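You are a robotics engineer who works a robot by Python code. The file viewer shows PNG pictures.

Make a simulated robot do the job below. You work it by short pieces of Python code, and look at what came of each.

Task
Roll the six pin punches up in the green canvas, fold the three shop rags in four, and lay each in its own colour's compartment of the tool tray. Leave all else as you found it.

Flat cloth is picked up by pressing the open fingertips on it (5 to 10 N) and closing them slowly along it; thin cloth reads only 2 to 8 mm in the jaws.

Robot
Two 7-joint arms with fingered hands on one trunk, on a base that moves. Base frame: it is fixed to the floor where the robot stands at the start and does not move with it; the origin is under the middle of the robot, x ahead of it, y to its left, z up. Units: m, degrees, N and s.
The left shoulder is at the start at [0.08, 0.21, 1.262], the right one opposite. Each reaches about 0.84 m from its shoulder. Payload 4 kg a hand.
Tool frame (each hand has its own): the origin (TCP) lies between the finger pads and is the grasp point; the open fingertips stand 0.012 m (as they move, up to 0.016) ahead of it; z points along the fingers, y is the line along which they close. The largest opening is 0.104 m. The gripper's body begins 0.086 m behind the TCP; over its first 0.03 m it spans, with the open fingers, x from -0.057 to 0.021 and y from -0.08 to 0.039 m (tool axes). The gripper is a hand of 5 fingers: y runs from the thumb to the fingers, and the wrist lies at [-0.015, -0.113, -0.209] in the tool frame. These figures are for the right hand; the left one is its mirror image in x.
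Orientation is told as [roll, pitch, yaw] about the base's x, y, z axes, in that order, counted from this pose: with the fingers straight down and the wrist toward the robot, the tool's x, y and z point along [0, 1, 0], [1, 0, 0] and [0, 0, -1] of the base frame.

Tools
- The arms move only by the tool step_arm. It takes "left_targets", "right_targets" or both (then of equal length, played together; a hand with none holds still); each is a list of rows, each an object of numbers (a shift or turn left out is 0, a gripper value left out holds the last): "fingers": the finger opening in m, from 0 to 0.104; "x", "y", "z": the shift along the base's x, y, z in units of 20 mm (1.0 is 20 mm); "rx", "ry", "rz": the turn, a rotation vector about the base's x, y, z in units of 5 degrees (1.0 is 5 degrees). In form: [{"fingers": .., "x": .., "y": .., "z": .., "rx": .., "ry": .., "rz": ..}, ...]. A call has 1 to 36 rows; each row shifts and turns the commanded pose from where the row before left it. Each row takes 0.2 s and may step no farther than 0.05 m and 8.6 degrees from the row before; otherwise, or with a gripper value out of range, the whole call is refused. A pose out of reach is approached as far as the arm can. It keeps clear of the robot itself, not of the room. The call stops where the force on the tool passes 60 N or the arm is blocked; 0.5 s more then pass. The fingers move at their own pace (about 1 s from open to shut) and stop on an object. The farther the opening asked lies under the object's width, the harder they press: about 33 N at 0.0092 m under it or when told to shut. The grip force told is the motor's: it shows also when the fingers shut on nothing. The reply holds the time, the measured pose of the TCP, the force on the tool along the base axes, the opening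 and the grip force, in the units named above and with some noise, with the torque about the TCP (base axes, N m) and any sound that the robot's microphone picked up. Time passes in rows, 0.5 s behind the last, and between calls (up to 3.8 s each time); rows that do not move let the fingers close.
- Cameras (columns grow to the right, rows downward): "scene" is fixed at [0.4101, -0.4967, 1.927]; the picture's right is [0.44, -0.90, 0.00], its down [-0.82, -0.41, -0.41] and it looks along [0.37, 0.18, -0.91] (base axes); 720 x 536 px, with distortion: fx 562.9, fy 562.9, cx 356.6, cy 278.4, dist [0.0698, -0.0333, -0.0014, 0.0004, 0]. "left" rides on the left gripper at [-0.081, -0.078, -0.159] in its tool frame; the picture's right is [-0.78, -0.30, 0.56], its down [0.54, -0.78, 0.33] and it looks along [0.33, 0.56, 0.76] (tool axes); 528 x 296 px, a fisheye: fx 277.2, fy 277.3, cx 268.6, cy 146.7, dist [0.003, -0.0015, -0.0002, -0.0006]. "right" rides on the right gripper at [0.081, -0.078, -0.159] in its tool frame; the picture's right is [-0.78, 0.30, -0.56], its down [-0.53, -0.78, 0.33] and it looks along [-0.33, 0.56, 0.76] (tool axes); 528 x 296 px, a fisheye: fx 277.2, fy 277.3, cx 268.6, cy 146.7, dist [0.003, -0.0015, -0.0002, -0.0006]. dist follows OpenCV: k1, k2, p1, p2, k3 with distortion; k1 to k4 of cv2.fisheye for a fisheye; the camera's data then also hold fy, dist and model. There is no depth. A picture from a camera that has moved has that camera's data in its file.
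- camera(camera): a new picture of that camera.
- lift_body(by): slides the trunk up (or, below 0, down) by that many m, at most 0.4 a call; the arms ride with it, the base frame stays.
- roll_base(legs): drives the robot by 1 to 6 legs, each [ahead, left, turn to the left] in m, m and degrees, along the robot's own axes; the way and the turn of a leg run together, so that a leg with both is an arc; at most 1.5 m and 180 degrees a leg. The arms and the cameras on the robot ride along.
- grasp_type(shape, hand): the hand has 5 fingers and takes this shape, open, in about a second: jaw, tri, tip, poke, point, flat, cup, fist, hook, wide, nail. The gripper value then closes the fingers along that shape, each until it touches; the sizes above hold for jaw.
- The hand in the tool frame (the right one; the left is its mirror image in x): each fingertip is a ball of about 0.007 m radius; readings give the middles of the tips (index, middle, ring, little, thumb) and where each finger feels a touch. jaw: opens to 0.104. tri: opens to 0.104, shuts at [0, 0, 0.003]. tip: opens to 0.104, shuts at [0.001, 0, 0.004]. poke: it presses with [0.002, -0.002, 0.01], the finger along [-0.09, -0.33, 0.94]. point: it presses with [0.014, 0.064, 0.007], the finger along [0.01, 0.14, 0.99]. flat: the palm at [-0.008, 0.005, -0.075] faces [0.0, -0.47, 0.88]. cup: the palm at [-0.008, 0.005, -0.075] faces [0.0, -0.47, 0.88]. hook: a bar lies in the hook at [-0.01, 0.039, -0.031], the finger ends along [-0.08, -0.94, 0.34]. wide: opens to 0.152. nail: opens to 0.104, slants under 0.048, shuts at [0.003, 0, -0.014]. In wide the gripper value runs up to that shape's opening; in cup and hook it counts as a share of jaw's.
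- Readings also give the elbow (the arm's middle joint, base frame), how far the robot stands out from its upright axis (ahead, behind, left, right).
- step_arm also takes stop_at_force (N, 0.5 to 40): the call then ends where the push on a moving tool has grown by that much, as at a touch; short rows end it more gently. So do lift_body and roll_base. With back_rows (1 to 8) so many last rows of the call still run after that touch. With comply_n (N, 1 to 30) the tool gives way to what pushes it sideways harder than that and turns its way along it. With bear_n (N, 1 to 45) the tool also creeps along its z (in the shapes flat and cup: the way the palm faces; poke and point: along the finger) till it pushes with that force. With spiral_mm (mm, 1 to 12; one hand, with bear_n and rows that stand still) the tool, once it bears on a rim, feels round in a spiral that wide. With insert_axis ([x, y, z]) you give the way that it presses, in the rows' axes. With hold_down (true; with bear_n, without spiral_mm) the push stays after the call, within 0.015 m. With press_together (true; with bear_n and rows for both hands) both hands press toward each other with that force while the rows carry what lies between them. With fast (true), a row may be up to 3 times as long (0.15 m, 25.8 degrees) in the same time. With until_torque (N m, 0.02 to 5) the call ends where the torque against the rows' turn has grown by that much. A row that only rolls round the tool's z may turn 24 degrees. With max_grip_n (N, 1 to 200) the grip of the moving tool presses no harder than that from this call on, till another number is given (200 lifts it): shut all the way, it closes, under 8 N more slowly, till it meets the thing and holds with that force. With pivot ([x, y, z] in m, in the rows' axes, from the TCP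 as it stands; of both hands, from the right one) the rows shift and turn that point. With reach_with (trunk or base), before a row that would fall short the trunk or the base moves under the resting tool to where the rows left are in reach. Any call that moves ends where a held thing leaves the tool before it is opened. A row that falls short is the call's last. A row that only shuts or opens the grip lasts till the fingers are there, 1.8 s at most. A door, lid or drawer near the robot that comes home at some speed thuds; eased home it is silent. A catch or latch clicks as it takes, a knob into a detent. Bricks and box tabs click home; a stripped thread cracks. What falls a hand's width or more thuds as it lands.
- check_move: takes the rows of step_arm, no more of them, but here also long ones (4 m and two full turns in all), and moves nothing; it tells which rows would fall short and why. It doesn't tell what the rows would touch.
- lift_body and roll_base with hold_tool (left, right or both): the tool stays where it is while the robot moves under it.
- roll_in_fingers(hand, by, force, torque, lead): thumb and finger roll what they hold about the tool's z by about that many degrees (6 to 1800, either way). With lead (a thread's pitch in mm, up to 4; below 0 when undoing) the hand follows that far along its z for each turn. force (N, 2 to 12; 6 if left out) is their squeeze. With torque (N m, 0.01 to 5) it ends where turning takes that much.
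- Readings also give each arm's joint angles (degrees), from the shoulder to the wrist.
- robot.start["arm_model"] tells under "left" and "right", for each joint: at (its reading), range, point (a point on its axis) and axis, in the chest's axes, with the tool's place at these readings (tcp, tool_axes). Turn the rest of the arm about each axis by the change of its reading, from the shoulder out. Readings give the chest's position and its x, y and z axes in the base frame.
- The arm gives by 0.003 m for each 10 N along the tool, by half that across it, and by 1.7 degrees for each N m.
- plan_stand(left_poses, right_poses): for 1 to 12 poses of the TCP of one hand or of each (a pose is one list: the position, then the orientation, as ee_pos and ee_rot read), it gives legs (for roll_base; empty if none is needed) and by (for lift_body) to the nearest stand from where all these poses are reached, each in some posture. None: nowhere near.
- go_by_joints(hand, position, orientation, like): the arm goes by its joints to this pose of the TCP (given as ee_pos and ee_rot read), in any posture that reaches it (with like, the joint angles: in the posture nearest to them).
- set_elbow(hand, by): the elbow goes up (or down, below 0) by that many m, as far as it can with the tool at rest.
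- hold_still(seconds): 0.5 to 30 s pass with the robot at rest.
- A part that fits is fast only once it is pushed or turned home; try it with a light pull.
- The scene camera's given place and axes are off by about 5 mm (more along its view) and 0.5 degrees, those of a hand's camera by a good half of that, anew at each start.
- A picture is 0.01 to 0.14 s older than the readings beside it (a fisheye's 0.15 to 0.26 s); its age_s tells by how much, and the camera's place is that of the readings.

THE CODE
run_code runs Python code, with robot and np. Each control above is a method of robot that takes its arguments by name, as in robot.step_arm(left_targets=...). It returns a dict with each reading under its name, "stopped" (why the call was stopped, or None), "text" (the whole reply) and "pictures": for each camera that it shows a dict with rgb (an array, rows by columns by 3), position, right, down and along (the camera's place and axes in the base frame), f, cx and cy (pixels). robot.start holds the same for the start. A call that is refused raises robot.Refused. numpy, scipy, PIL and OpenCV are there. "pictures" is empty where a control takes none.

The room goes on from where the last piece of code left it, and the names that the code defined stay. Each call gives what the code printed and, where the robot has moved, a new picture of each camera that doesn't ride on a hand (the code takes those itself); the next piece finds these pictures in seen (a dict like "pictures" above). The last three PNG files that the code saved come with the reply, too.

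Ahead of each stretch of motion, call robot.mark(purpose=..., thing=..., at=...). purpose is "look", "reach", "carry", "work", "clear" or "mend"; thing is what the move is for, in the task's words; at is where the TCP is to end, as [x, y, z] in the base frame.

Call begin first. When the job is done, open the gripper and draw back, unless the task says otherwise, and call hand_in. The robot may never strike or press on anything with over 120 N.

Request:
begin()

```text
The code runs in /workdir/runs/start0.
clock: 0.0
left_ee_pos: [0.4258, 0.0423, 0.988]
left_ee_rot: [0.0, 0.1, -0.1]
left_wrist_force: [0.0, -0.5, -0.1]
left_moment: [-0.02, 0.0, -0.05]
left_gripper_width: 0.1037
left_grasp_force: 0.1
left_shape: jaw
left_fingertips: [[-0.0066, 0.0582, 0.0028], [0.0112, 0.0584, 0.0038], [0.0285, 0.06, 0.0004], [0.043, 0.0564, -0.0192], [0.0001, -0.0592, 0.002]]
left_joint angles: [-22.2, 19.3, -13.0, 116.2, -16.8, -103.3, 27.1]
left_elbow: [0.1557, 0.185, 0.974]
right_ee_pos: [0.4312, -0.3419, 1.0468]
right_ee_rot: [0.1, 0.1, 0.0]
right_wrist_force: [0.2, 0.5, 0.2]
right_moment: [0.05, 0.03, 0.01]
right_gripper_width: 0.1035
right_grasp_force: 0.0
right_shape: jaw
right_fingertips: [[0.0058, 0.058, 0.0036], [-0.0112, 0.0595, 0.0043], [-0.0278, 0.0599, -0.0006], [-0.0433, 0.0558, -0.0186], [-0.0003, -0.0594, 0.0018]]
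right_joint angles: [22.6, 30.6, 10.9, 117.7, 15.5, -115.3, -22.8]
right_elbow: [0.2047, -0.2583, 0.9932]
trunk travel left (down, up): [-0.637, 0.203]
robot x, y, heading: [0.0044, -0.0006, 0.2]
stands out: [0.506, 0.27, 0.293, 0.404]
chest position: [0.0018, -0.0017, 1.2617]
chest axes: [[1.0, 0.0, -0.0021], [0.0, 1.0, 0.0007], [0.0021, -0.0007, 1.0]]
at 0 s; pictures: scene
```

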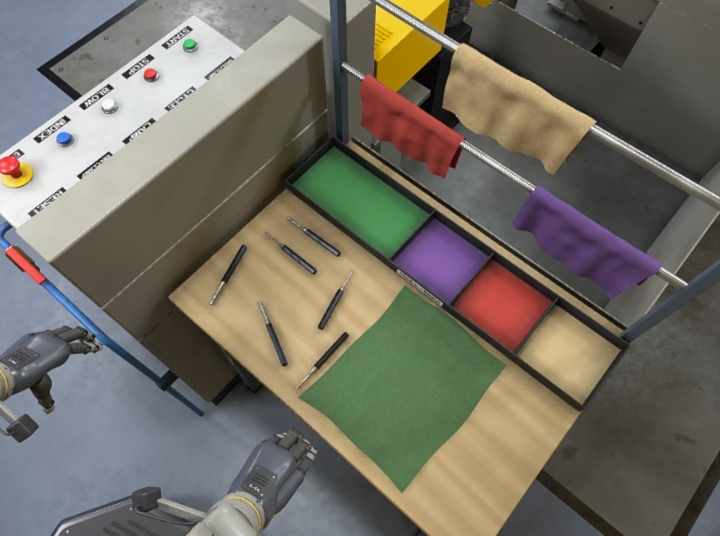

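```python
import numpy as np, cv2, json
from PIL import Image
print(robot.start.keys())
for k,v in robot.start.items():
    if k not in ('pictures','text'): print(k, v)
p=robot.start['pictures']['scene']
print({k:v for k,v in p.items() if k!='rgb'})
S0=p
Image.fromarray(p['rgb']).resize((1440,1072),Image.LANCZOS).save('s0.png')
for c in ('left','right'):
    r=robot.camera(camera=c)
    q=r['pictures'][c]
    print({k:v for k,v in q.items() if k!='rgb'})
    Image.fromarray(q['rgb']).resize((1056,592),Image.LANCZOS).save(c+'0.png')
```

```text
dict_keys(['stopped', 'text', 'clock', 'left_ee_pos', 'left_ee_rot', 'left_wrist_force', 'left_moment', 'left_gripper_width', 'left_grasp_force', 'left_shape', 'left_fingertips', 'left_joint angles', 'left_elbow', 'right_ee_pos', 'right_ee_rot', 'right_wrist_force', 'right_moment', 'right_gripper_width', 'right_grasp_force', 'right_shape', 'right_fingertips', 'right_joint angles', 'right_elbow', 'trunk travel left (down, up)', 'robot x, y, heading', 'stands out', 'chest position', 'chest axes', 'pictures', 'arm_model'])
stopped None
clock 0.0
left_ee_pos [0.4258, 0.0423, 0.988]
left_ee_rot [0.0, 0.1, -0.1]
left_wrist_force [0.0, -0.5, -0.1]
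left_moment [-0.02, 0.0, -0.05]
left_gripper_width 0.1037
left_grasp_force 0.1
left_shape jaw
left_fingertips [[-0.0066, 0.0582, 0.0028], [0.0112, 0.0584, 0.0038], [0.0285, 0.06, 0.0004], [0.043, 0.0564, -0.0192], [0.0001, -0.0592, 0.002]]
left_joint angles [-22.2, 19.3, -13.0, 116.2, -16.8, -103.3, 27.1]
left_elbow [0.1557, 0.185, 0.974]
right_ee_pos [0.4312, -0.3419, 1.0468]
right_ee_rot [0.1, 0.1, 0.0]
right_wrist_force [0.2, 0.5, 0.2]
right_moment [0.05, 0.03, 0.01]
right_gripper_width 0.1035
right_grasp_force 0.0
right_shape jaw
right_fingertips [[0.0058, 0.058, 0.0036], [-0.0112, 0.0595, 0.0043], [-0.0278, 0.0599, -0.0006], [-0.0433, 0.0558, -0.0186], [-0.0003, -0.0594, 0.0018]]
right_joint angles [22.6, 30.6, 10.9, 117.7, 15.5, -115.3, -22.8]
right_elbow [0.2047, -0.2583, 0.9932]
trunk travel left (down, up) [-0.637, 0.203]
robot x, y, heading [0.0044, -0.0006, 0.2]
stands out [0.506, 0.27, 0.293, 0.404]
chest position [0.0018, -0.0017, 1.2617]
chest axes [[1.0, 0.0, -0.0021], [0.0, 1.0, 0.0007], [0.0021, -0.0007, 1.0]]
arm_model {'left': {'at': [-22.21, 19.29, -12.95, 116.2, -16.77, -103.28, 27.08], 'range': [[-107.0, 107.0], [-66.0, 124.0], [-147.0, 147.0], [2.0, 147.0], [-164.0, 164.0], [-115.0, 115.0], [-172.0, 172.0]], 'point': [[0.0772, 0.211, 0.0701], [0.0774, 0.2109, 0.0001], [0.1051, 0.1996, -0.0848], [0.1544, 0.1843, -0.2893], [0.1951, 0.149, -0.2074], [0.3076, 0.0587, -0.0632], [0.3499, 0.0587, -0.1189]], 'axis': [[-0.0021, 0.0007, 1.0], [-0.378, -0.9258, -0.0001], [-0.3078, 0.1255, 0.9431], [-0.5641, -0.8223, -0.0746], [-0.5517, 0.4425, -0.707], [-0.3628, -0.8906, -0.2744], [-0.6043, 0.0007, 0.7968]], 'slides': [False, False, False, False, False, False, False], 'tcp': [0.4217, 0.0436, -0.272], 'tool_axes': [[0.0, 1.0, -0.0008], [1.0, 0.0, 0.0031], [0.0031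, -0.0008, -1.0]]}, 'right': {'at': [22.6, 30.59, 10.86, 117.74, 15.49, -115.27, -22.76], 'range': [[-107.0, 107.0], [-66.0, 124.0], [-147.0, 147.0], [2.0, 147.0], [-164.0, 164.0], [-115.0, 115.0], [-172.0, 172.0]], 'point': [[0.0772, -0.209, 0.0704], [0.0774, -0.2091, 0.0004], [0.1198, -0.2267, -0.077], [0.2047, -0.258, -0.2675], [0.2288, -0.2835, -0.176], [0.3117, -0.3548, -0.0038], [0.354, -0.3549, -0.0596]], 'axis': [[0.0021, -0.0007, -1.0], [-0.3843, -0.9232, -0.0001], [0.4715, -0.1962, -0.8597], [-0.527, -0.8444, -0.0964], [0.4063, -0.3499, 0.8441], [-0.3085, -0.9221, -0.2338], [0.6043, -0.0001, -0.7968]], 'slides': [False, False, False, False, False, False, False], 'tcp': [0.4258, -0.3399, -0.2127], 'tool_axes': [[0.0002, 1.0, 0.0], [1.0, -0.0002, 0.0031], [0.0031, 0.0, -1.0]]}}
{'position': array([ 0.4101, -0.4967,  1.927 ]), 'right': array([ 0.4447, -0.8957,  0.    ]), 'down': array([-0.816 , -0.4051, -0.4124]), 'along': array([ 0.3694,  0.1834, -0.911 ]), 'f': 562.9, 'cx': 356.6, 'cy': 278.4, 'fy': 562.9, 'dist': array([ 0.0698, -0.0333, -0.0014,  0.0004,  0.    ]), 'model': 'radial', 'age_s': 0.048}
{'position': array([ 0.3486, -0.0379,  1.1461]), 'right': array([-0.2978, -0.7755, -0.5566]), 'down': array([-0.7766,  0.5359, -0.3311]), 'along': array([ 0.5551,  0.3337, -0.762 ]), 'f': 277.2, 'cx': 268.6, 'cy': 146.7, 'fy': 277.3, 'dist': array([ 0.003 , -0.0015, -0.0002, -0.0006]), 'model': 'fisheye', 'age_s': 0.255}
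{'position': array([ 0.3525, -0.26  ,  1.2061]), 'right': array([ 0.2966, -0.7773,  0.555 ]), 'down': array([-0.777 , -0.5342, -0.333 ]), 'along': array([ 0.5553, -0.3324, -0.7623]), 'f': 277.2, 'cx': 268.6, 'cy': 146.7, 'fy': 277.3, 'dist': array([ 0.003 , -0.0015, -0.0002, -0.0006]), 'model': 'fisheye', 'age_s': 0.251}
at 0 s; pictures: s0.png, left0.png, right0.png
```

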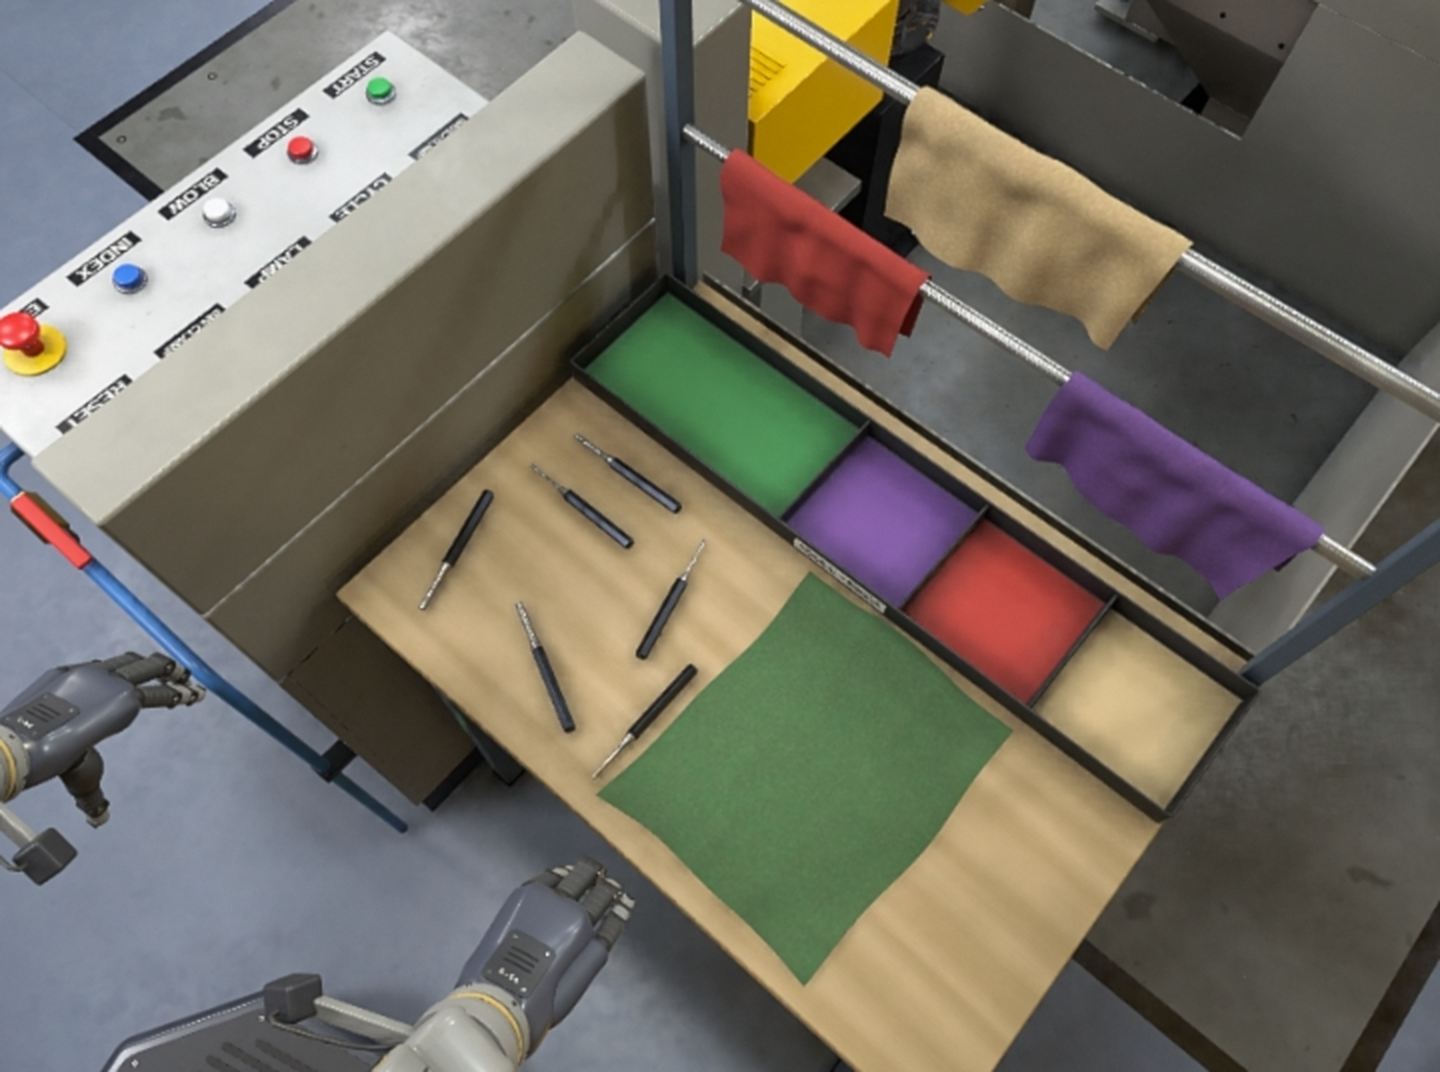

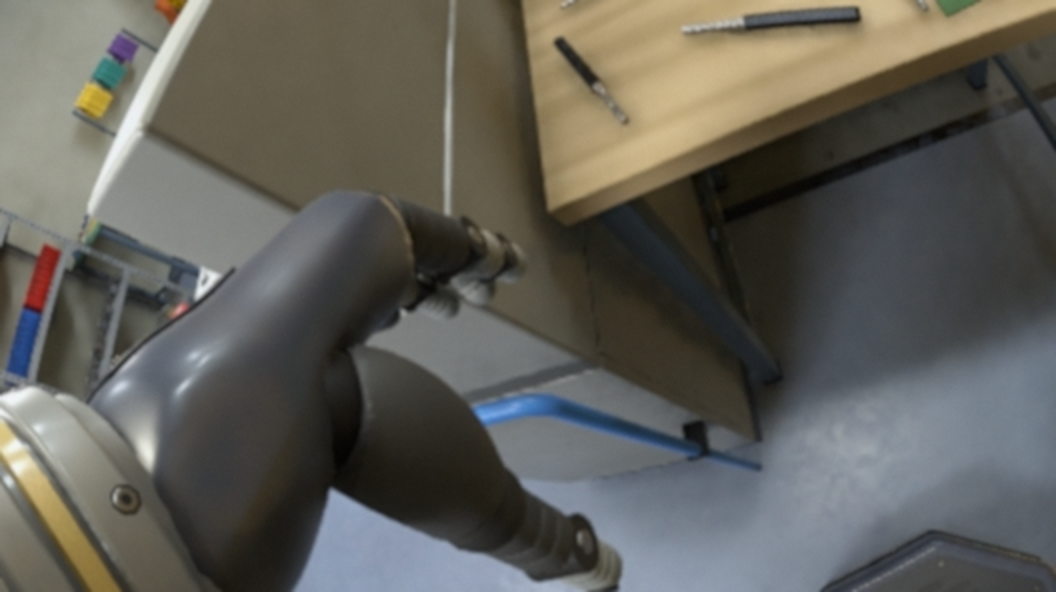

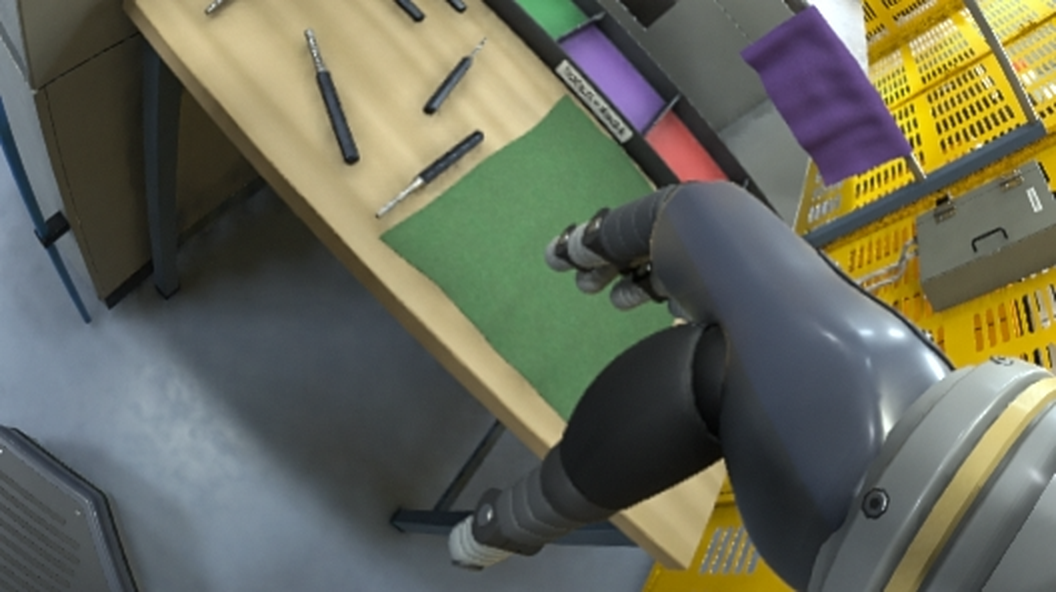

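```python
L0=robot.camera(camera='left')['pictures']['left']; R0=robot.camera(camera='right')['pictures']['right']
def Kof(p): return np.array([[p['f'],0,p['cx']],[0,p.get('fy',p['f']),p['cy']],[0,0,1.]])
def Rof(p): return np.array([p['right'],p['down'],p['along']],float)
def ray(p,u,v):
    pts=np.array([[[u,v]]],float)
    if p['model']=='fisheye':
        x=(u-p['cx'])/p['f']; y=(v-p['cy'])/p['fy']; td=np.hypot(x,y); th=td; k=p['dist']
        for _ in range(10): th=td/(1+k[0]*th**2+k[1]*th**4+k[2]*th**6+k[3]*th**8)
        d=np.array([np.sin(th)*x/max(td,1e-9),np.sin(th)*y/max(td,1e-9),np.cos(th)])
    else:
        n=cv2.undistortPoints(pts,Kof(p),np.array(p['dist'],float))[0,0]; d=np.array([n[0],n[1],1.])
    d=Rof(p).T@d
    return np.array(p['position'],float), d/np.linalg.norm(d)
def proj(p,X):
    X=np.atleast_2d(np.array(X,float)); c=(X-p['position'])@Rof(p).T
    if p['model']=='fisheye':
        r=np.hypot(c[:,0],c[:,1]); th=np.arctan2(r,c[:,2]); k=p['dist']
        td=th*(1+k[0]*th**2+k[1]*th**4+k[2]*th**6+k[3]*th**8)
        return np.stack([p['cx']+p['f']*td*c[:,0]/np.maximum(r,1e-9),p['cy']+p['fy']*td*c[:,1]/np.maximum(r,1e-9)],1)
    return cv2.projectPoints(c,np.zeros(3),np.zeros(3),Kof(p),np.array(p['dist'],float))[0][:,0]
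def onz(p,u,v,z):
    o,d=ray(p,u,v); return o+d*(z-o[2])/d[2]
def tri(*obs):
    A=np.zeros((3,3));b=np.zeros(3);rs=[]
    for p,u,v in obs:
        o,d=ray(p,u,v);M=np.eye(3)-np.outer(d,d);A+=M;b+=M@o;rs.append((o,M))
    X=np.linalg.solve(A,b); return X,[round(float(np.linalg.norm(M@(X-o))),4) for o,M in rs]
np.set_printoptions(precision=4,suppress=True,linewidth=160)
h=lambda a:(a+0.5)/2-0.5
def T2(*o): return tri(*[(p,h(u),h(v)) for p,u,v in o])
print('canvas NL',T2((S0,597,795),(R0,380,237)))
print('canvas FL',T2((S0,809,572),(R0,567,95)))
print('punch tip',T2((S0,594,777),(R0,377,217)))
print('punch end',T2((S0,694,667),(R0,481,135)))
print('punch2 end',T2((S0,570,729),(R0,352,161),(L0,859,13)))
print('punch2 tip',T2((S0,519,602),(R0,309,31),(L0,683,31)))
print('punch3 tip',T2((S0,422,608),(R0,208,12),(L0,626,122)))
print('table corner',T2((S0,336,595),(L0,549,210)))
print('purple',T2((S0,1026,448),(R0,742,52)), T2((S0,1222,598),(R0,826,186)), T2((S0,1325,535),(R0,912,152)),T2((S0,1075,373),(R0,813,6)))
print('tray div',T2((S0,866,424),(R0,603,15)),T2((S0,987,507),(R0,680,95)))
def crop(p,box,s,name):
    im=Image.fromarray(p['rgb']).crop(box); im.resize((im.width*s,im.height*s),Image.BICUBIC).save(name)
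crop(S0,(340,20,720,340),4,'c1.png')
crop(S0,(160,180,520,500),4,'c2.png')
```

```text
canvas NL (array([ 0.5781, -0.284 ,  0.8367]), [0.0048, 0.0048])
canvas FL (array([ 0.8864, -0.3712,  0.8292]), [0.0031, 0.0031])
punch tip (array([ 0.5916, -0.2733,  0.8376]), [0.0045, 0.0045])
punch end (array([ 0.7349, -0.3104,  0.8374]), [0.0037, 0.0037])
punch2 end (array([ 0.6248, -0.2281,  0.8312]), [0.0039, 0.0045, 0.002])
punch2 tip (array([ 0.7203, -0.1137,  0.8305]), [0.0031, 0.004, 0.0028])
punch3 tip (array([ 0.6701, -0.0274,  0.8307]), [0.0032, 0.0048, 0.0034])
table corner (array([0.6418, 0.0636, 0.8265]), [0.0028, 0.0028])
purple (array([ 1.0433, -0.5202,  0.9637]), [0.0041, 0.0041]) (array([ 0.9853, -0.7377,  0.9441]), [0.0051, 0.0051]) (array([ 0.9967, -0.7629,  1.0798]), [0.0039, 0.0039]) (array([ 1.0568, -0.5301,  1.0801]), [0.0028, 0.0028])
tray div (array([ 1.066 , -0.3576,  0.8522]), [0.0015, 0.0015]) (array([ 1.0286, -0.511 ,  0.8553]), [0.0044, 0.0044])
at 0 s; pictures: c1.png, c2.png
```

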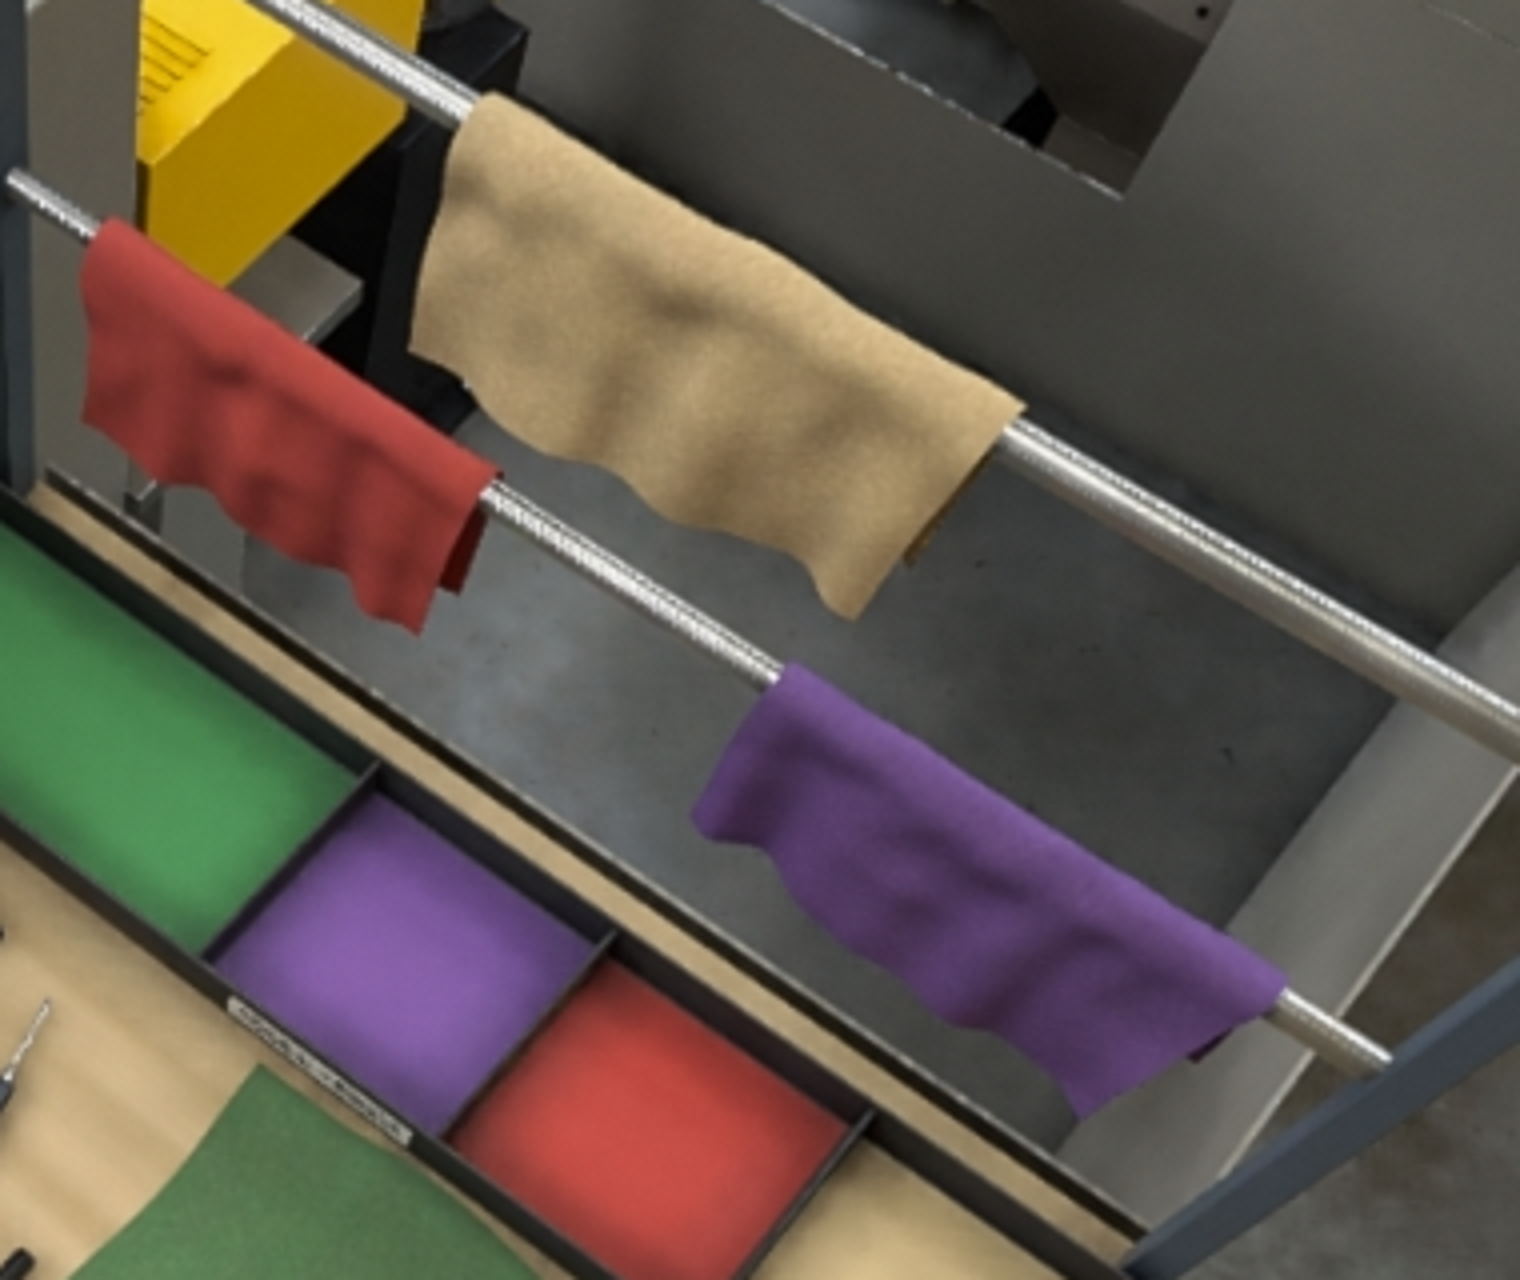

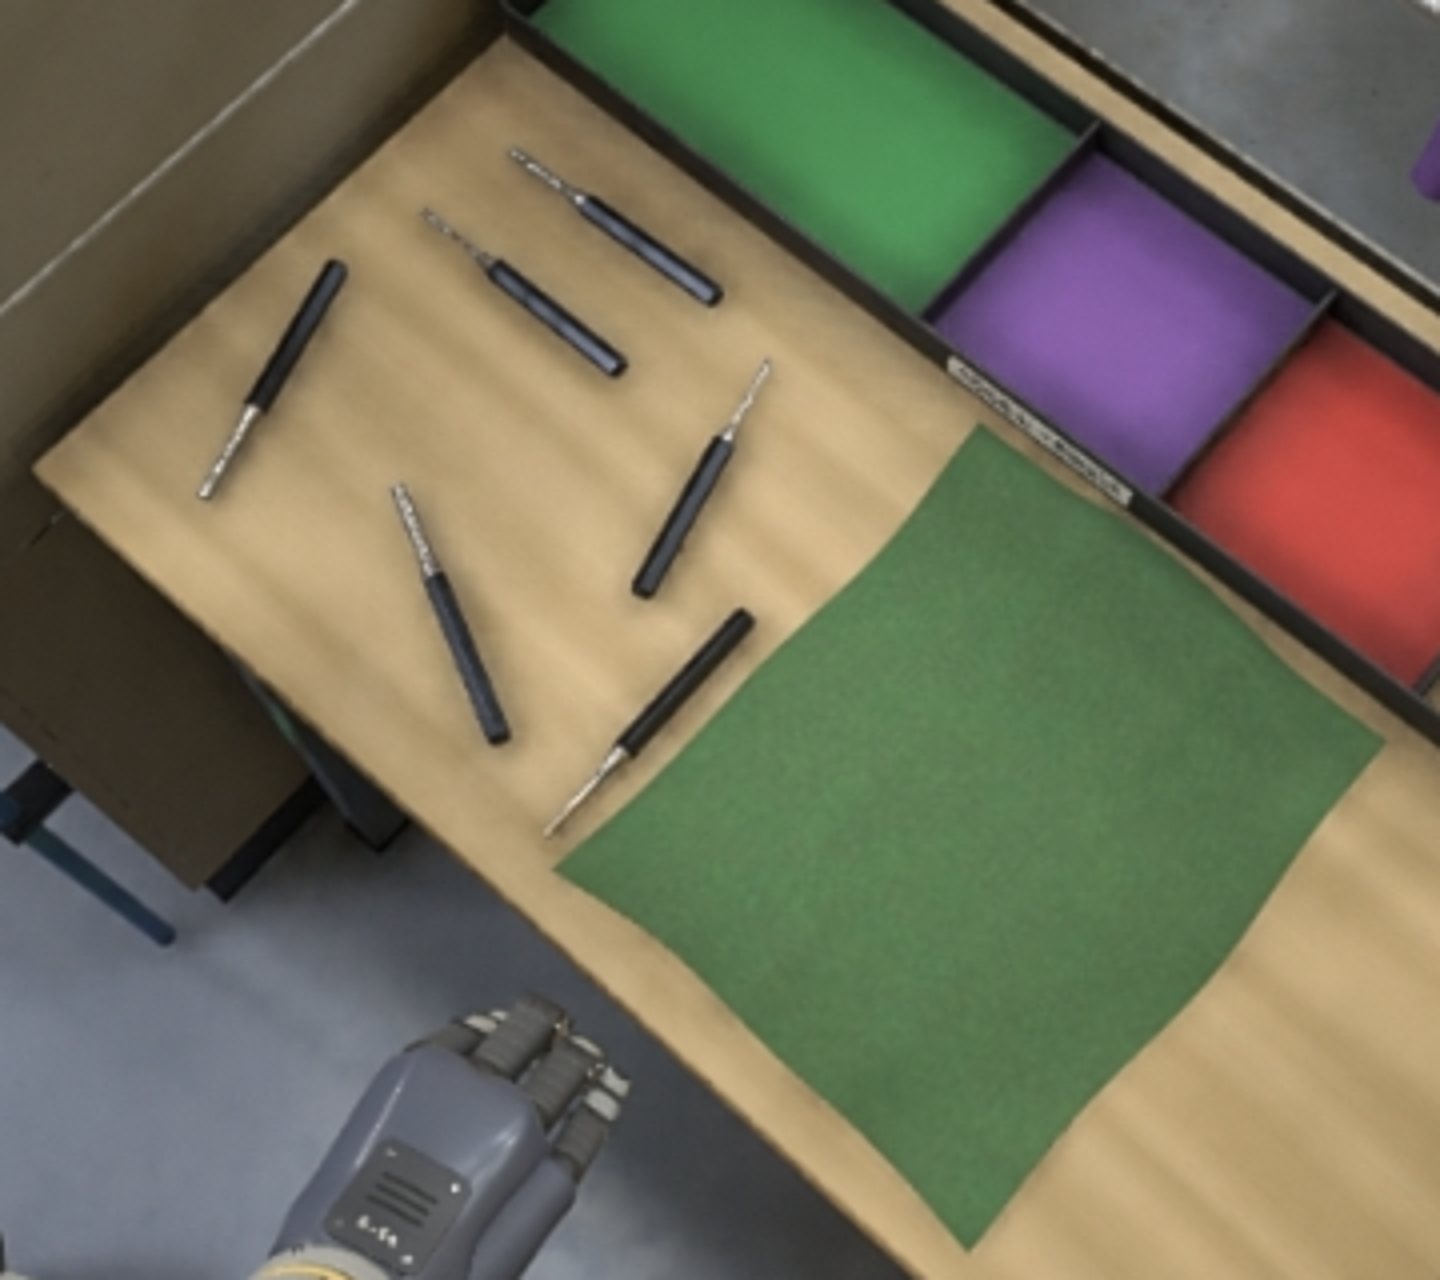

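```python
ZT=0.827
def P(u,v,z=ZT,p=None): return onz(p or S0,h(u),h(v),z)
pts=dict(tNL=(336,595),tFront=(850,1062),tR1=(1161,823),tR2=(993,1070),tL=(571,378),
 cNL=(597,795),cFL=(809,572),cFR=(1012,733),cNR=(805,986))
for k,v in pts.items(): print(k,P(*v))
a=P(336,595);b=P(850,1062);print(np.degrees(np.arctan2(*(a-b)[[1,0]])))
for k,v in dict(NL=(570,358),FL=(667,277),FR=(1258,687),NR=(1168,815),d1n=(783,519),d1f=(866,424),d2n=(899,609),d2f=(987,507),d3n=(1029,706),d3f=(1116,596)).items(): print(k,P(*v,z=0.857))
```

```text
tNL [0.6408 0.0603 0.827 ]
tFront [ 0.4713 -0.6005  0.827 ]
tR1 [ 0.7961 -0.7833  0.827 ]
tR2 [ 0.5221 -0.7148  0.827 ]
tL [ 0.986  -0.0272  0.827 ]
cNL [ 0.5772 -0.2865  0.827 ]
cFL [ 0.8859 -0.3739  0.827 ]
cFR [ 0.816  -0.6269  0.827 ]
cNR [ 0.51   -0.5396  0.827 ]
75.61446811781252
NL [ 0.9931 -0.026   0.857 ]
FL [ 1.1418 -0.0724  0.857 ]
FR [ 0.9555 -0.8199  0.857 ]
NR [ 0.7957 -0.7791  0.857 ]
d1n [ 0.9165 -0.3272  0.857 ]
d1f [ 1.0624 -0.3597  0.857 ]
d2n [ 0.8761 -0.4763  0.857 ]
d2f [ 1.0251 -0.5148  0.857 ]
d3n [ 0.8379 -0.6288  0.857 ]
d3f [ 0.9872 -0.6677  0.857 ]
at 0 s; pictures: none, as the robot has not moved
```

```python
TH=np.radians(-14.4)
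RB=np.array([[np.cos(TH),-np.sin(TH),0],[np.sin(TH),np.cos(TH),0],[0,0,1.]])
W=lambda b: RB@np.array(b,float)   # bench->base
B=lambda w: RB.T@np.array(w,float)
def ortho(p,z=ZT,u=(0.55,1.2),v=(0.3,-0.65),res=0.00075,name=None,grid=0.05):
    us=np.arange(u[1],u[0],-res); vs=np.arange(v[0],v[1],-res)
    U,V=np.meshgrid(us,vs,indexing='ij')
    X=np.stack([U,V,np.full_like(U,z)],-1).reshape(-1,3)@RB.T
    px=proj(p,X).reshape(U.shape+(2,)).astype(np.float32)
    im=cv2.remap(p['rgb'],px[...,0],px[...,1],cv2.INTER_CUBIC)
    raw=im.copy()
    if grid:
        ov=im.copy()
        for a in np.arange(np.ceil(u[0]/grid)*grid,u[1],grid):
            r=int(round((u[1]-a)/res)); cv2.line(ov,(0,r),(im.shape[1],r),(255,255,255),1)
        for a in np.arange(np.ceil(v[1]/grid)*grid,v[0],grid):
            c=int(round((v[0]-a)/res)); cv2.line(ov,(c,0),(c,im.shape[0]),(255,255,255),1)
        im=cv2.addWeighted(ov,0.3,im,0.7,0)
        for a in np.arange(np.ceil(u[0]/grid)*grid,u[1],grid):
            r=int(round((u[1]-a)/res)); cv2.putText(im,'%.2f'%a,(2,r-2),0,0.45,(0,255,255),1)
        for a in np.arange(np.ceil(v[1]/grid)*grid,v[0],grid):
            c=int(round((v[0]-a)/res)); cv2.putText(im,'%.2f'%a,(c+2,12),0,0.45,(0,255,255),1)
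    if name: Image.fromarray(im).save(name)
    return raw
ortho(S0,name='o0.png')
for k,v in pts.items(): print(k,B(P(*v)))
for k,v in dict(NL=(570,358),FL=(667,277),FR=(1258,687),NR=(1168,815),d1n=(783,519),d1f=(866,424),d2n=(899,609),d2f=(987,507),d3n=(1029,706),d3f=(1116,596)).items(): print(k,B(P(*v,z=0.857)))
for o in [((S0,1026,448),(R0,742,52)), ((S0,1222,598),(R0,826,186)), ((S0,1325,535),(R0,912,152)),((S0,1075,373),(R0,813,6)),((S0,1372,570),(R0,920,178))]: print(B(T2(*o)[0]))
def onu(p,a,b,u):
    o,d=ray(p,a,b); o=B(o);d=B(d); return o+d*(u-o[0])/d[0]
for u in (1.14,1.155,1.17):
  print(u)
  for k,v in dict(rail1L=(686,131),rail1R=(1372,570),rail2L=(750,3),rail2R=(1438,410),redTL=(733,149),redTR=(931,276),redBL=(722,250),redBR=(890,357),tanTL=(925,86),tanTR=(1192,243),tanBL=(885,214),tanBR=(1106,350),postR=(1248,675),postL=(685,285)).items(): print(' ',k,onu(S0,h(v[0]),h(v[1]),u))
```

```text
tNL [0.6057 0.2178 0.827 ]
tFront [ 0.6059 -0.4644  0.827 ]
tR1 [ 0.9659 -0.5607  0.827 ]
tR2 [ 0.6835 -0.5625  0.827 ]
tL [0.9618 0.2189 0.827 ]
cNL [ 0.6303 -0.1339  0.827 ]
cFL [ 0.951  -0.1418  0.827 ]
cFR [ 0.9463 -0.4042  0.827 ]
cNR [ 0.6282 -0.3958  0.827 ]
NL [0.9683 0.2218 0.857 ]
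FL [1.1239 0.2138 0.857 ]
FR [ 1.1294 -0.5565  0.857 ]
NR [ 0.9644 -0.5567  0.857 ]
d1n [ 0.9691 -0.089   0.857 ]
d1f [ 1.1185 -0.0842  0.857 ]
d2n [ 0.9671 -0.2435  0.857 ]
d2f [ 1.1209 -0.2437  0.857 ]
d3n [ 0.968  -0.4006  0.857 ]
d3f [ 1.1223 -0.4012  0.857 ]
[ 1.1399 -0.2444  0.9637]
[ 1.1378 -0.4694  0.9441]
[ 1.1551 -0.4911  1.0798]
[ 1.1555 -0.2506  1.0801]
[ 1.1594 -0.5352  1.0696]
1.14
  rail1L [1.14   0.1915 1.0823]
  rail1R [ 1.14   -0.5354  1.0917]
  rail2L [1.14   0.1167 1.2665]
  rail2R [ 1.14   -0.4786  1.271 ]
  redTL [1.14   0.1312 1.0994]
  redTR [ 1.14   -0.1021  1.1037]
  redBL [1.14   0.1436 0.9452]
  redBR [ 1.14   -0.0824  0.9591]
  tanTL [ 1.14   -0.0554  1.2876]
  tanTR [ 1.14  -0.286  1.289]
  tanBL [ 1.14   -0.0438  1.1405]
  tanBR [ 1.14   -0.2699  1.1462]
  postR [ 1.14   -0.5447  0.8466]
  postL [1.14   0.2005 0.8379]
1.155
  rail1L [1.155  0.2053 1.0618]
  rail1R [ 1.155  -0.5391  1.0714]
  rail2L [1.155  0.1287 1.2505]
  rail2R [ 1.155  -0.4811  1.2551]
  redTL [1.155  0.1436 1.0794]
  redTR [ 1.155  -0.0954  1.0838]
  redBL [1.155  0.1563 0.9215]
  redBR [ 1.155  -0.0752  0.9357]
  tanTL [ 1.155  -0.0476  1.2721]
  tanTR [ 1.155  -0.2837  1.2735]
  tanBL [ 1.155  -0.0357  1.1215]
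  tanBR [ 1.155  -0.2673  1.1273]
  postR [ 1.155  -0.5487  0.8204]
  postL [1.155  0.2145 0.8115]
1.17
  rail1L [1.17   0.2191 1.0414]
  rail1R [ 1.17   -0.5429  1.0512]
  rail2L [1.17   0.1407 1.2345]
  rail2R [ 1.17   -0.4835  1.2392]
  redTL [1.17   0.1559 1.0593]
  redTR [ 1.17   -0.0887  1.0638]
  redBL [1.17   0.169  0.8977]
  redBR [ 1.17   -0.068   0.9123]
  tanTL [ 1.17   -0.0398  1.2566]
  tanTR [ 1.17   -0.2814  1.2581]
  tanBL [ 1.17   -0.0276  1.1024]
  tanBR [ 1.17   -0.2646  1.1083]
  postR [ 1.17   -0.5527  0.7942]
  postL [1.17   0.2286 0.7852]
at 0 s; pictures: o0.png
```

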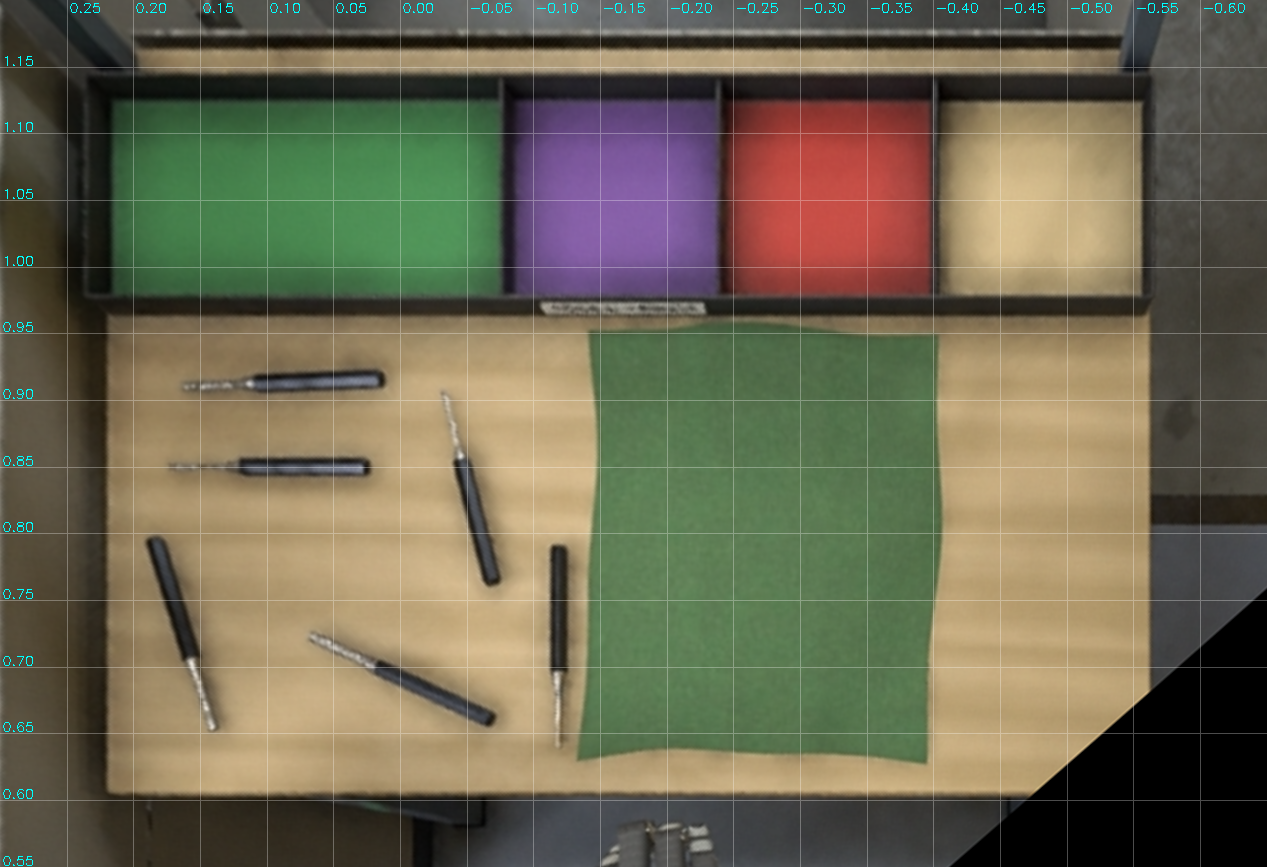

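```python
import os
print(os.cpu_count())
for n,o in dict(top=((S0,101,524),(L0,147,130)),seam=((S0,280,683),(L0,598,365)),bot=((S0,420,805),(L0,757,440),(R0,103,303)),pipe=((S0,404,829),(L0,760,466),(R0,88,320)),brk=((S0,333,762),(L0,695,438),(R0,52,228)),bend=((S0,5,480),(L0,545,403)),leg=((S0,510,782),(L0,770,380),(R0,168,296))).items():
    X,e=T2(*o); print(n,B(X),e)
for n,(a,b) in dict(tFR=(645,72),tNL=(35,460),tNR=(101,524)).items(): print(n,[B(P(a,b,z)) for z in (1.1,1.15,1.2)])
print('rightleg',B(onz(R0,h(398),h(520),0.05)),B(onz(R0,h(500),h(425),0.05)),B(onz(R0,h(630),h(540),0.05)))
print('base corner',B(onz(R0,h(105),h(500),0.3)),B(onz(R0,h(10),h(428),0.3)), onz(R0,h(105),h(500),0.3),onz(R0,h(10),h(428),0.3),onz(L0,h(935),h(533),0.3))
print(T2((R0,10,428),(L0,935,533)))
for k,v in dict(redback=(455,168),redfront=(445,178),purback=(639,285),tanback=(567,161)).items(): print(k,[onu(S0,v[0],v[1],u) for u in (1.145,1.165,1.175)])
```

```text
2
top [0.5043 0.2431 1.119 ] [0.0006, 0.0006]
seam [0.5041 0.2427 0.7301] [0.0051, 0.0051]
bot [0.5098 0.2465 0.067 ] [0.0045, 0.0039, 0.0075]
pipe [0.4654 0.2624 0.0009] [0.0071, 0.0044, 0.0091]
brk [0.4784 0.2585 0.4302] [0.0077, 0.0054, 0.0077]
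bend [0.4293 0.1811 1.1306] [0.118, 0.118]
leg [ 0.6464  0.2036 -0.0583] [0.0134, 0.01, 0.0126]
tFR [array([1.1572, 0.2599, 1.1   ]), array([1.1187, 0.2213, 1.15  ]), array([1.0802, 0.1826, 1.2   ])]
tNL [array([0.5057, 0.3447, 1.1   ]), array([0.5066, 0.301 , 1.15  ]), array([0.5075, 0.2572, 1.2   ])]
tNR [array([0.5044, 0.2571, 1.1   ]), array([0.5053, 0.2187, 1.15  ]), array([0.5063, 0.1802, 1.2   ])]
rightleg [ 0.641  -0.5045  0.05  ] [ 0.9803 -0.5685  0.05  ] [ 0.9821 -1.0742  0.05  ]
base corner [ 0.2873 -0.059   0.3   ] [0.243  0.1248 0.3   ] [ 0.2636 -0.1286  0.3   ] [0.2664 0.0604 0.3   ] [ 0.2516 -0.0925  0.3   ]
(array([ 0.2975, -0.069 ,  0.6669]), [0.0038, 0.0038])
redback [array([ 1.145 , -0.0961,  1.0016]), array([ 1.165 , -0.0871,  0.9719]), array([ 1.175 , -0.0825,  0.9571])]
redfront [array([ 1.145 , -0.0804,  0.9526]), array([ 1.165 , -0.0708,  0.9214]), array([ 1.175 , -0.066 ,  0.9058])]
purback [array([ 1.145 , -0.4901,  1.0148]), array([ 1.165 , -0.4937,  0.9856]), array([ 1.175 , -0.4955,  0.971 ])]
tanback [array([ 1.145 , -0.2781,  1.1853]), array([ 1.165 , -0.2748,  1.1616]), array([ 1.175 , -0.2732,  1.1497])]
at 0 s; pictures: none, as the robot has not moved
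```

```python
from scipy.spatial.transform import Rotation as Rot, Slerp
from scipy.optimize import least_squares
AM=robot.start['arm_model']
def rodr(a,t):
    a=np.array(a,float);a=a/np.linalg.norm(a);K=np.array([[0,-a[2],a[1]],[a[2],0,-a[0]],[-a[1],a[0],0]])
    return np.eye(3)+np.sin(t)*K+(1-np.cos(t))*K@K
def fk(hand,q):
    m=AM[hand];R=np.eye(3);t=np.zeros(3);pts=[]
    for i in range(7):
        p=np.array(m['point'][i]);pts.append(R@p+t)
        Ri=rodr(m['axis'][i],np.radians(q[i]-m['at'][i]))
        t=t+R@(p-Ri@p);R=R@Ri
    return R@np.array(m['tcp'])+t,R@np.array(m['tool_axes']).T,np.array(pts)
R00=np.array([[0,1,0],[1,0,0],[0,0,-1.]]).T
def ori(yaw=0,pitch=0,roll=0):
    # in bench axes; pitch>0: fingers point toward the thumb side(back), <0: forward. yaw applied last
    return Rot.from_euler('xyz',[roll,pitch,yaw],degrees=True).as_matrix()@R00
def ik(hand,pos,R,chest,q0=None):
    m=AM[hand];lo,hi=np.array(m['range']).T
    q0=np.clip(np.array(q0 if q0 is not None else m['at'],float),lo+1,hi-1)
    def f(q):
        p,Rq,_=fk(hand,q)
        return np.r_[(p+chest-pos)*1000,Rot.from_matrix(Rq@R.T).as_rotvec()*300,0.01*(q-q0)]
    s=least_squares(f,q0,bounds=(lo,hi),max_nfev=60)
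    p,Rq,pts=fk(hand,s.x)
    return s.x,np.linalg.norm(s.fun[:3]),np.degrees(np.linalg.norm(s.fun[3:6])/300),pts+chest
for hnd in ('left','right'):
    pts=fk(hnd,AM[hnd]['at'])[2];print(np.linalg.norm(pts[3]-pts[1]),np.linalg.norm(pts[5]-pts[3]))
print(ori(0,-90))
tests=[('left',(0.915,0.06,0.83),0,0),('left',(0.85,0.07,0.83),0,0),('left',(0.81,-0.057,0.83),-76,0),('left',(0.68,-0.025,0.83),-25,0),('left',(0.69,-0.29,0.83),0,0),
('right',(0.745,-0.118,0.83),90,0),('right',(0.75,0.172,0.83),107,0),('right',(0.69,-0.29,0.83),0,0),('right',(0.69,-0.29,0.84),0,-35),('right',(0.72,-0.29,0.85),0,45),('right',(0.9,-0.29,0.85),0,45),
('right',(1.045,0.05,0.85),0,0),('left',(1.045,0.05,0.85),0,0),('right',(1.045,-0.48,0.84),0,0),('right',(1.045,-0.16,0.84),0,0),
('left',(1.15,0.12,1.07),0,-60),('right',(1.15,-0.07,1.07),0,-60),('left',(1.15,-0.27,1.07),0,-60),('right',(1.15,-0.47,1.07),0,-60),('left',(1.15,-0.07,1.26),0,-60),('right',(1.15,-0.26,1.26),0,-60)]
for ch in [(0.30,-0.15,1.262),(0.36,-0.13,1.262),(0.36,-0.13,1.34)]:
    print(ch)
    for hnd,p,y,pi in tests:
        q,e,ea,pts=ik(hnd,np.array(p),ori(y,pi),np.array(ch))
        print(' ',hnd,p,y,pi,'err %.0f %.1f'%(e,ea),np.round(q).astype(int),'elbow',np.round(pts[3],2))
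```

```text
0.30064750123691364 0.30061072835146785
0.3006108946794843 0.30059429468970295
[[ 0.  0.  1.]
 [ 1.  0.  0.]
 [ 0.  1. -0.]]
(0.3, -0.15, 1.262)
  left (0.915, 0.06, 0.83) 0 0 err 0 0.0 [  3  29  -2  67   2 -59  -2] elbow [0.51 0.07 0.99]
  left (0.85, 0.07, 0.83) 0 0 err 0 0.0 [  3  17   1  83   2 -63  -5] elbow [0.45 0.06 0.97]
  left (0.81, -0.057, 0.83) -76 0 err 0 0.0 [ -1  28   1  68  35 -86 -75] elbow [0.5  0.06 0.99]
  left (0.68, -0.025, 0.83) -25 0 err 0 0.0 [-14 -13   6 112  12 -63 -18] elbow [0.29 0.08 0.97]
  left (0.69, -0.29, 0.83) 0 0 err 0 0.0 [-44  24 -22  76 -25 -82  66] elbow [ 0.46 -0.01  0.98]
  right (0.745, -0.118, 0.83) 90 0 err 0 0.0 [-12  25  -9  72  38 -83 -69] elbow [ 0.49 -0.34  0.98]
  right (0.75, 0.172, 0.83) 107 0 err 27 3.5 [-46  68  16   2  24 -54 -80] elbow [ 0.56 -0.16  1.13]
  right (0.69, -0.29, 0.83) 0 0 err 0 0.0 [  4 -14 -16 112 -11 -62  12] elbow [ 0.29 -0.36  0.98]
  right (0.69, -0.29, 0.84) 0 -35 err 0 0.0 [ 17 -37 -18 104  14   3 -25] elbow [ 0.19 -0.31  1.03]
  right (0.72, -0.29, 0.85) 0 45 err 0 0.0 [  -5   29   -3   75    3 -111    9] elbow [ 0.5  -0.35  0.99]
  right (0.9, -0.29, 0.85) 0 45 err 13 2.0 [ -5  72  -2   2   3 -80   5] elbow [ 0.65 -0.33  1.15]
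  right (1.045, 0.05, 0.85) 0 0 err 87 8.2 [-34  70 -24   2  -8 -37  54] elbow [ 0.61 -0.21  1.15]
  left (1.045, 0.05, 0.85) 0 0 err 0 0.0 [  1  63  -1  14   1 -40  -1] elbow [0.63 0.06 1.11]
  right (1.045, -0.48, 0.84) 0 0 err 8 0.8 [ 14  68   5   2  10 -34 -23] elbow [ 0.64 -0.42  1.13]
  right (1.045, -0.16, 0.84) 0 0 err 18 1.7 [-18  68 -12   2  -7 -35  31] elbow [ 0.64 -0.28  1.13]
  left (1.15, 0.12, 1.07) 0 -60 err 0 0.0 [ 11  57 -10  29 -17  13  26] elbow [0.61 0.11 1.08]
  right (1.15, -0.07, 1.07) 0 -60 err 27 1.7 [-26  73 -68   2 -61 -34 131] elbow [ 0.64 -0.25  1.17]
  left (1.15, -0.27, 1.07) 0 -60 err 43 2.9 [-29  73 -61   2 -65 -35 128] elbow [ 0.64 -0.06  1.17]
  right (1.15, -0.47, 1.07) 0 -60 err 0 0.0 [ 20  61 -33  23   4  17  25] elbow [ 0.61 -0.46  1.1 ]
  left (1.15, -0.07, 1.26) 0 -60 err 0 0.0 [ -8  70 -12  41 -40 -21  48] elbow [0.65 0.03 1.14]
  right (1.15, -0.26, 1.26) 0 -60 err 0 0.0 [-16  69  18  44 -27 -15   8] elbow [ 0.64 -0.28  1.14]
(0.36, -0.13, 1.262)
  left (0.915, 0.06, 0.83) 0 0 err 0 0.0 [  0  17  -1  82  -1 -62   1] elbow [0.51 0.08 0.97]
  left (0.85, 0.07, 0.83) 0 0 err 0 0.0 [ -2   5   3  96   0 -64  -1] elbow [0.45 0.08 0.96]
  left (0.81, -0.057, 0.83) -76 0 err 0 0.0 [ -3  17  -1  83  35 -87 -70] elbow [0.51 0.08 0.97]
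  left (0.68, -0.025, 0.83) -25 0 err 0 0.0 [-24 -25   5 119   6 -57  -6] elbow [0.3  0.14 1.  ]
  left (0.69, -0.29, 0.83) 0 0 err 0 0.0 [-51  22 -25  78 -26 -88  74] elbow [0.51 0.01 0.98]
  right (0.745, -0.118, 0.83) 90 0 err 0 0.0 [ -7  13 -14  87  37 -86 -67] elbow [ 0.49 -0.34  0.97]
  right (0.75, 0.172, 0.83) 107 0 err 0 0.0 [-50  59   8  17  30 -61 -73] elbow [ 0.6  -0.15  1.09]
  right (0.69, -0.29, 0.83) 0 0 err 0 0.0 [ 11 -29 -15 120  -9 -55   2] elbow [ 0.28 -0.31  1.01]
  right (0.69, -0.29, 0.84) 0 -35 err 0 0.0 [  5 -47  -8 108  13  11 -18] elbow [ 0.2  -0.32  1.07]
  right (0.72, -0.29, 0.85) 0 45 err 0 0.0 [   4   18  -13   90    5 -115    9] elbow [ 0.51 -0.35  0.97]
  right (0.9, -0.29, 0.85) 0 45 err 0 0.0 [ -3  54  -2  34   2 -96   4] elbow [ 0.67 -0.33  1.07]
  right (1.045, 0.05, 0.85) 0 0 err 41 4.2 [-36  70 -20   2 -12 -41  55] elbow [ 0.66 -0.18  1.14]
  left (1.045, 0.05, 0.85) 0 0 err 0 0.0 [  0  44  -4  47   0 -54   4] elbow [0.63 0.08 1.03]
  right (1.045, -0.48, 0.84) 0 0 err 0 0.0 [ 15  50   7  35  10 -51 -25] elbow [ 0.65 -0.39  1.06]
  right (1.045, -0.16, 0.84) 0 0 err 0 0.0 [-17  51  -5  34 -11 -50  26] elbow [ 0.65 -0.28  1.06]
  left (1.15, 0.12, 1.07) 0 -60 err 0 0.0 [ 15  42 -18  55 -17   1  28] elbow [0.62 0.14 1.03]
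  right (1.15, -0.07, 1.07) 0 -60 err 0 0.0 [-16  61 -49  30 -69 -41 111] elbow [ 0.69 -0.28  1.1 ]
  left (1.15, -0.27, 1.07) 0 -60 err 9 0.8 [-34  72 -59   2 -63 -42 125] elbow [ 0.68 -0.06  1.16]
  right (1.15, -0.47, 1.07) 0 -60 err 0 0.0 [   4   48   31   49   80  -27 -100] elbow [ 0.65 -0.34  1.05]
  left (1.15, -0.07, 1.26) 0 -60 err 0 0.0 [ -9  60 -13  62 -33 -32  39] elbow [0.69 0.05 1.1 ]
  right (1.15, -0.26, 1.26) 0 -60 err 0 0.0 [-14  57  11  67 -15 -26   3] elbow [ 0.67 -0.28  1.08]
(0.36, -0.13, 1.34)
  left (0.915, 0.06, 0.83) 0 0 err 0 0.0 [  0  16  -2  69  -1 -48   2] elbow [0.5  0.08 1.05]
  left (0.85, 0.07, 0.83) 0 0 err 0 0.0 [ -3   3   4  83   1 -49  -1] elbow [0.44 0.08 1.04]
  left (0.81, -0.057, 0.83) -76 0 err 0 0.0 [ -4  15   0  70  36 -75 -79] elbow [0.5  0.08 1.05]
  left (0.68, -0.025, 0.83) -25 0 err 0 0.0 [-29 -26   7 104   6 -42  -4] elbow [0.31 0.15 1.08]
  left (0.69, -0.29, 0.83) 0 0 err 0 0.0 [-51  21 -26  64 -28 -76  82] elbow [0.5  0.02 1.05]
  right (0.745, -0.118, 0.83) 90 0 err 0 0.0 [ -8  11 -13  74  39 -74 -76] elbow [ 0.48 -0.34  1.04]
  right (0.75, 0.172, 0.83) 107 0 err 16 1.9 [-49  60  18   2  26 -47 -84] elbow [ 0.6  -0.15  1.17]
  right (0.69, -0.29, 0.83) 0 0 err 0 0.0 [ 18 -29 -16 105  -7 -40  -2] elbow [ 0.28 -0.3   1.09]
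  right (0.69, -0.29, 0.84) 0 -35 err 0 0.0 [  3 -39  -8  90  10  22 -13] elbow [ 0.23 -0.33  1.12]
  right (0.72, -0.29, 0.85) 0 45 err 0 0.0 [  -1   14   -6   79    2 -101    7] elbow [ 0.49 -0.34  1.04]
  right (0.9, -0.29, 0.85) 0 45 err 0 0.0 [ -4  58  -2  12   2 -78   4] elbow [ 0.68 -0.32  1.16]
  right (1.045, 0.05, 0.85) 0 0 err 67 5.8 [-36  63 -25   2 -12 -34  62] elbow [ 0.65 -0.19  1.19]
  left (1.045, 0.05, 0.85) 0 0 err 0 0.0 [  0  45  -5  30   1 -39   4] elbow [0.64 0.08 1.11]
  right (1.045, -0.48, 0.84) 0 0 err 0 0.0 [ 17  56   8  10  13 -32 -33] elbow [ 0.67 -0.4   1.16]
  right (1.045, -0.16, 0.84) 0 0 err 0 0.0 [-18  57 -11   7 -13 -31  35] elbow [ 0.67 -0.27  1.16]
  left (1.15, 0.12, 1.07) 0 -60 err 0 0.0 [  8  40  -4  42 -17  16  20] elbow [0.61 0.11 1.1 ]
  right (1.15, -0.07, 1.07) 0 -60 err 0 0.0 [-27  63 -70   2 -66 -43 140] elbow [ 0.68 -0.23  1.2 ]
  left (1.15, -0.27, 1.07) 0 -60 err 33 2.8 [-34  65 -62   2 -66 -43 133] elbow [ 0.67 -0.05  1.21]
  right (1.15, -0.47, 1.07) 0 -60 err 0 0.0 [ 28  47 -35  34   2  22  24] elbow [ 0.62 -0.45  1.13]
  left (1.15, -0.07, 1.26) 0 -60 err 0 0.0 [ -9  52 -14  60 -48 -25  54] elbow [0.66 0.05 1.14]
  right (1.15, -0.26, 1.26) 0 -60 err 0 0.0 [-20  51  23  65 -10 -15  -9] elbow [ 0.64 -0.26  1.14]
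at 0 s; pictures: none, as the robot has not moved
```

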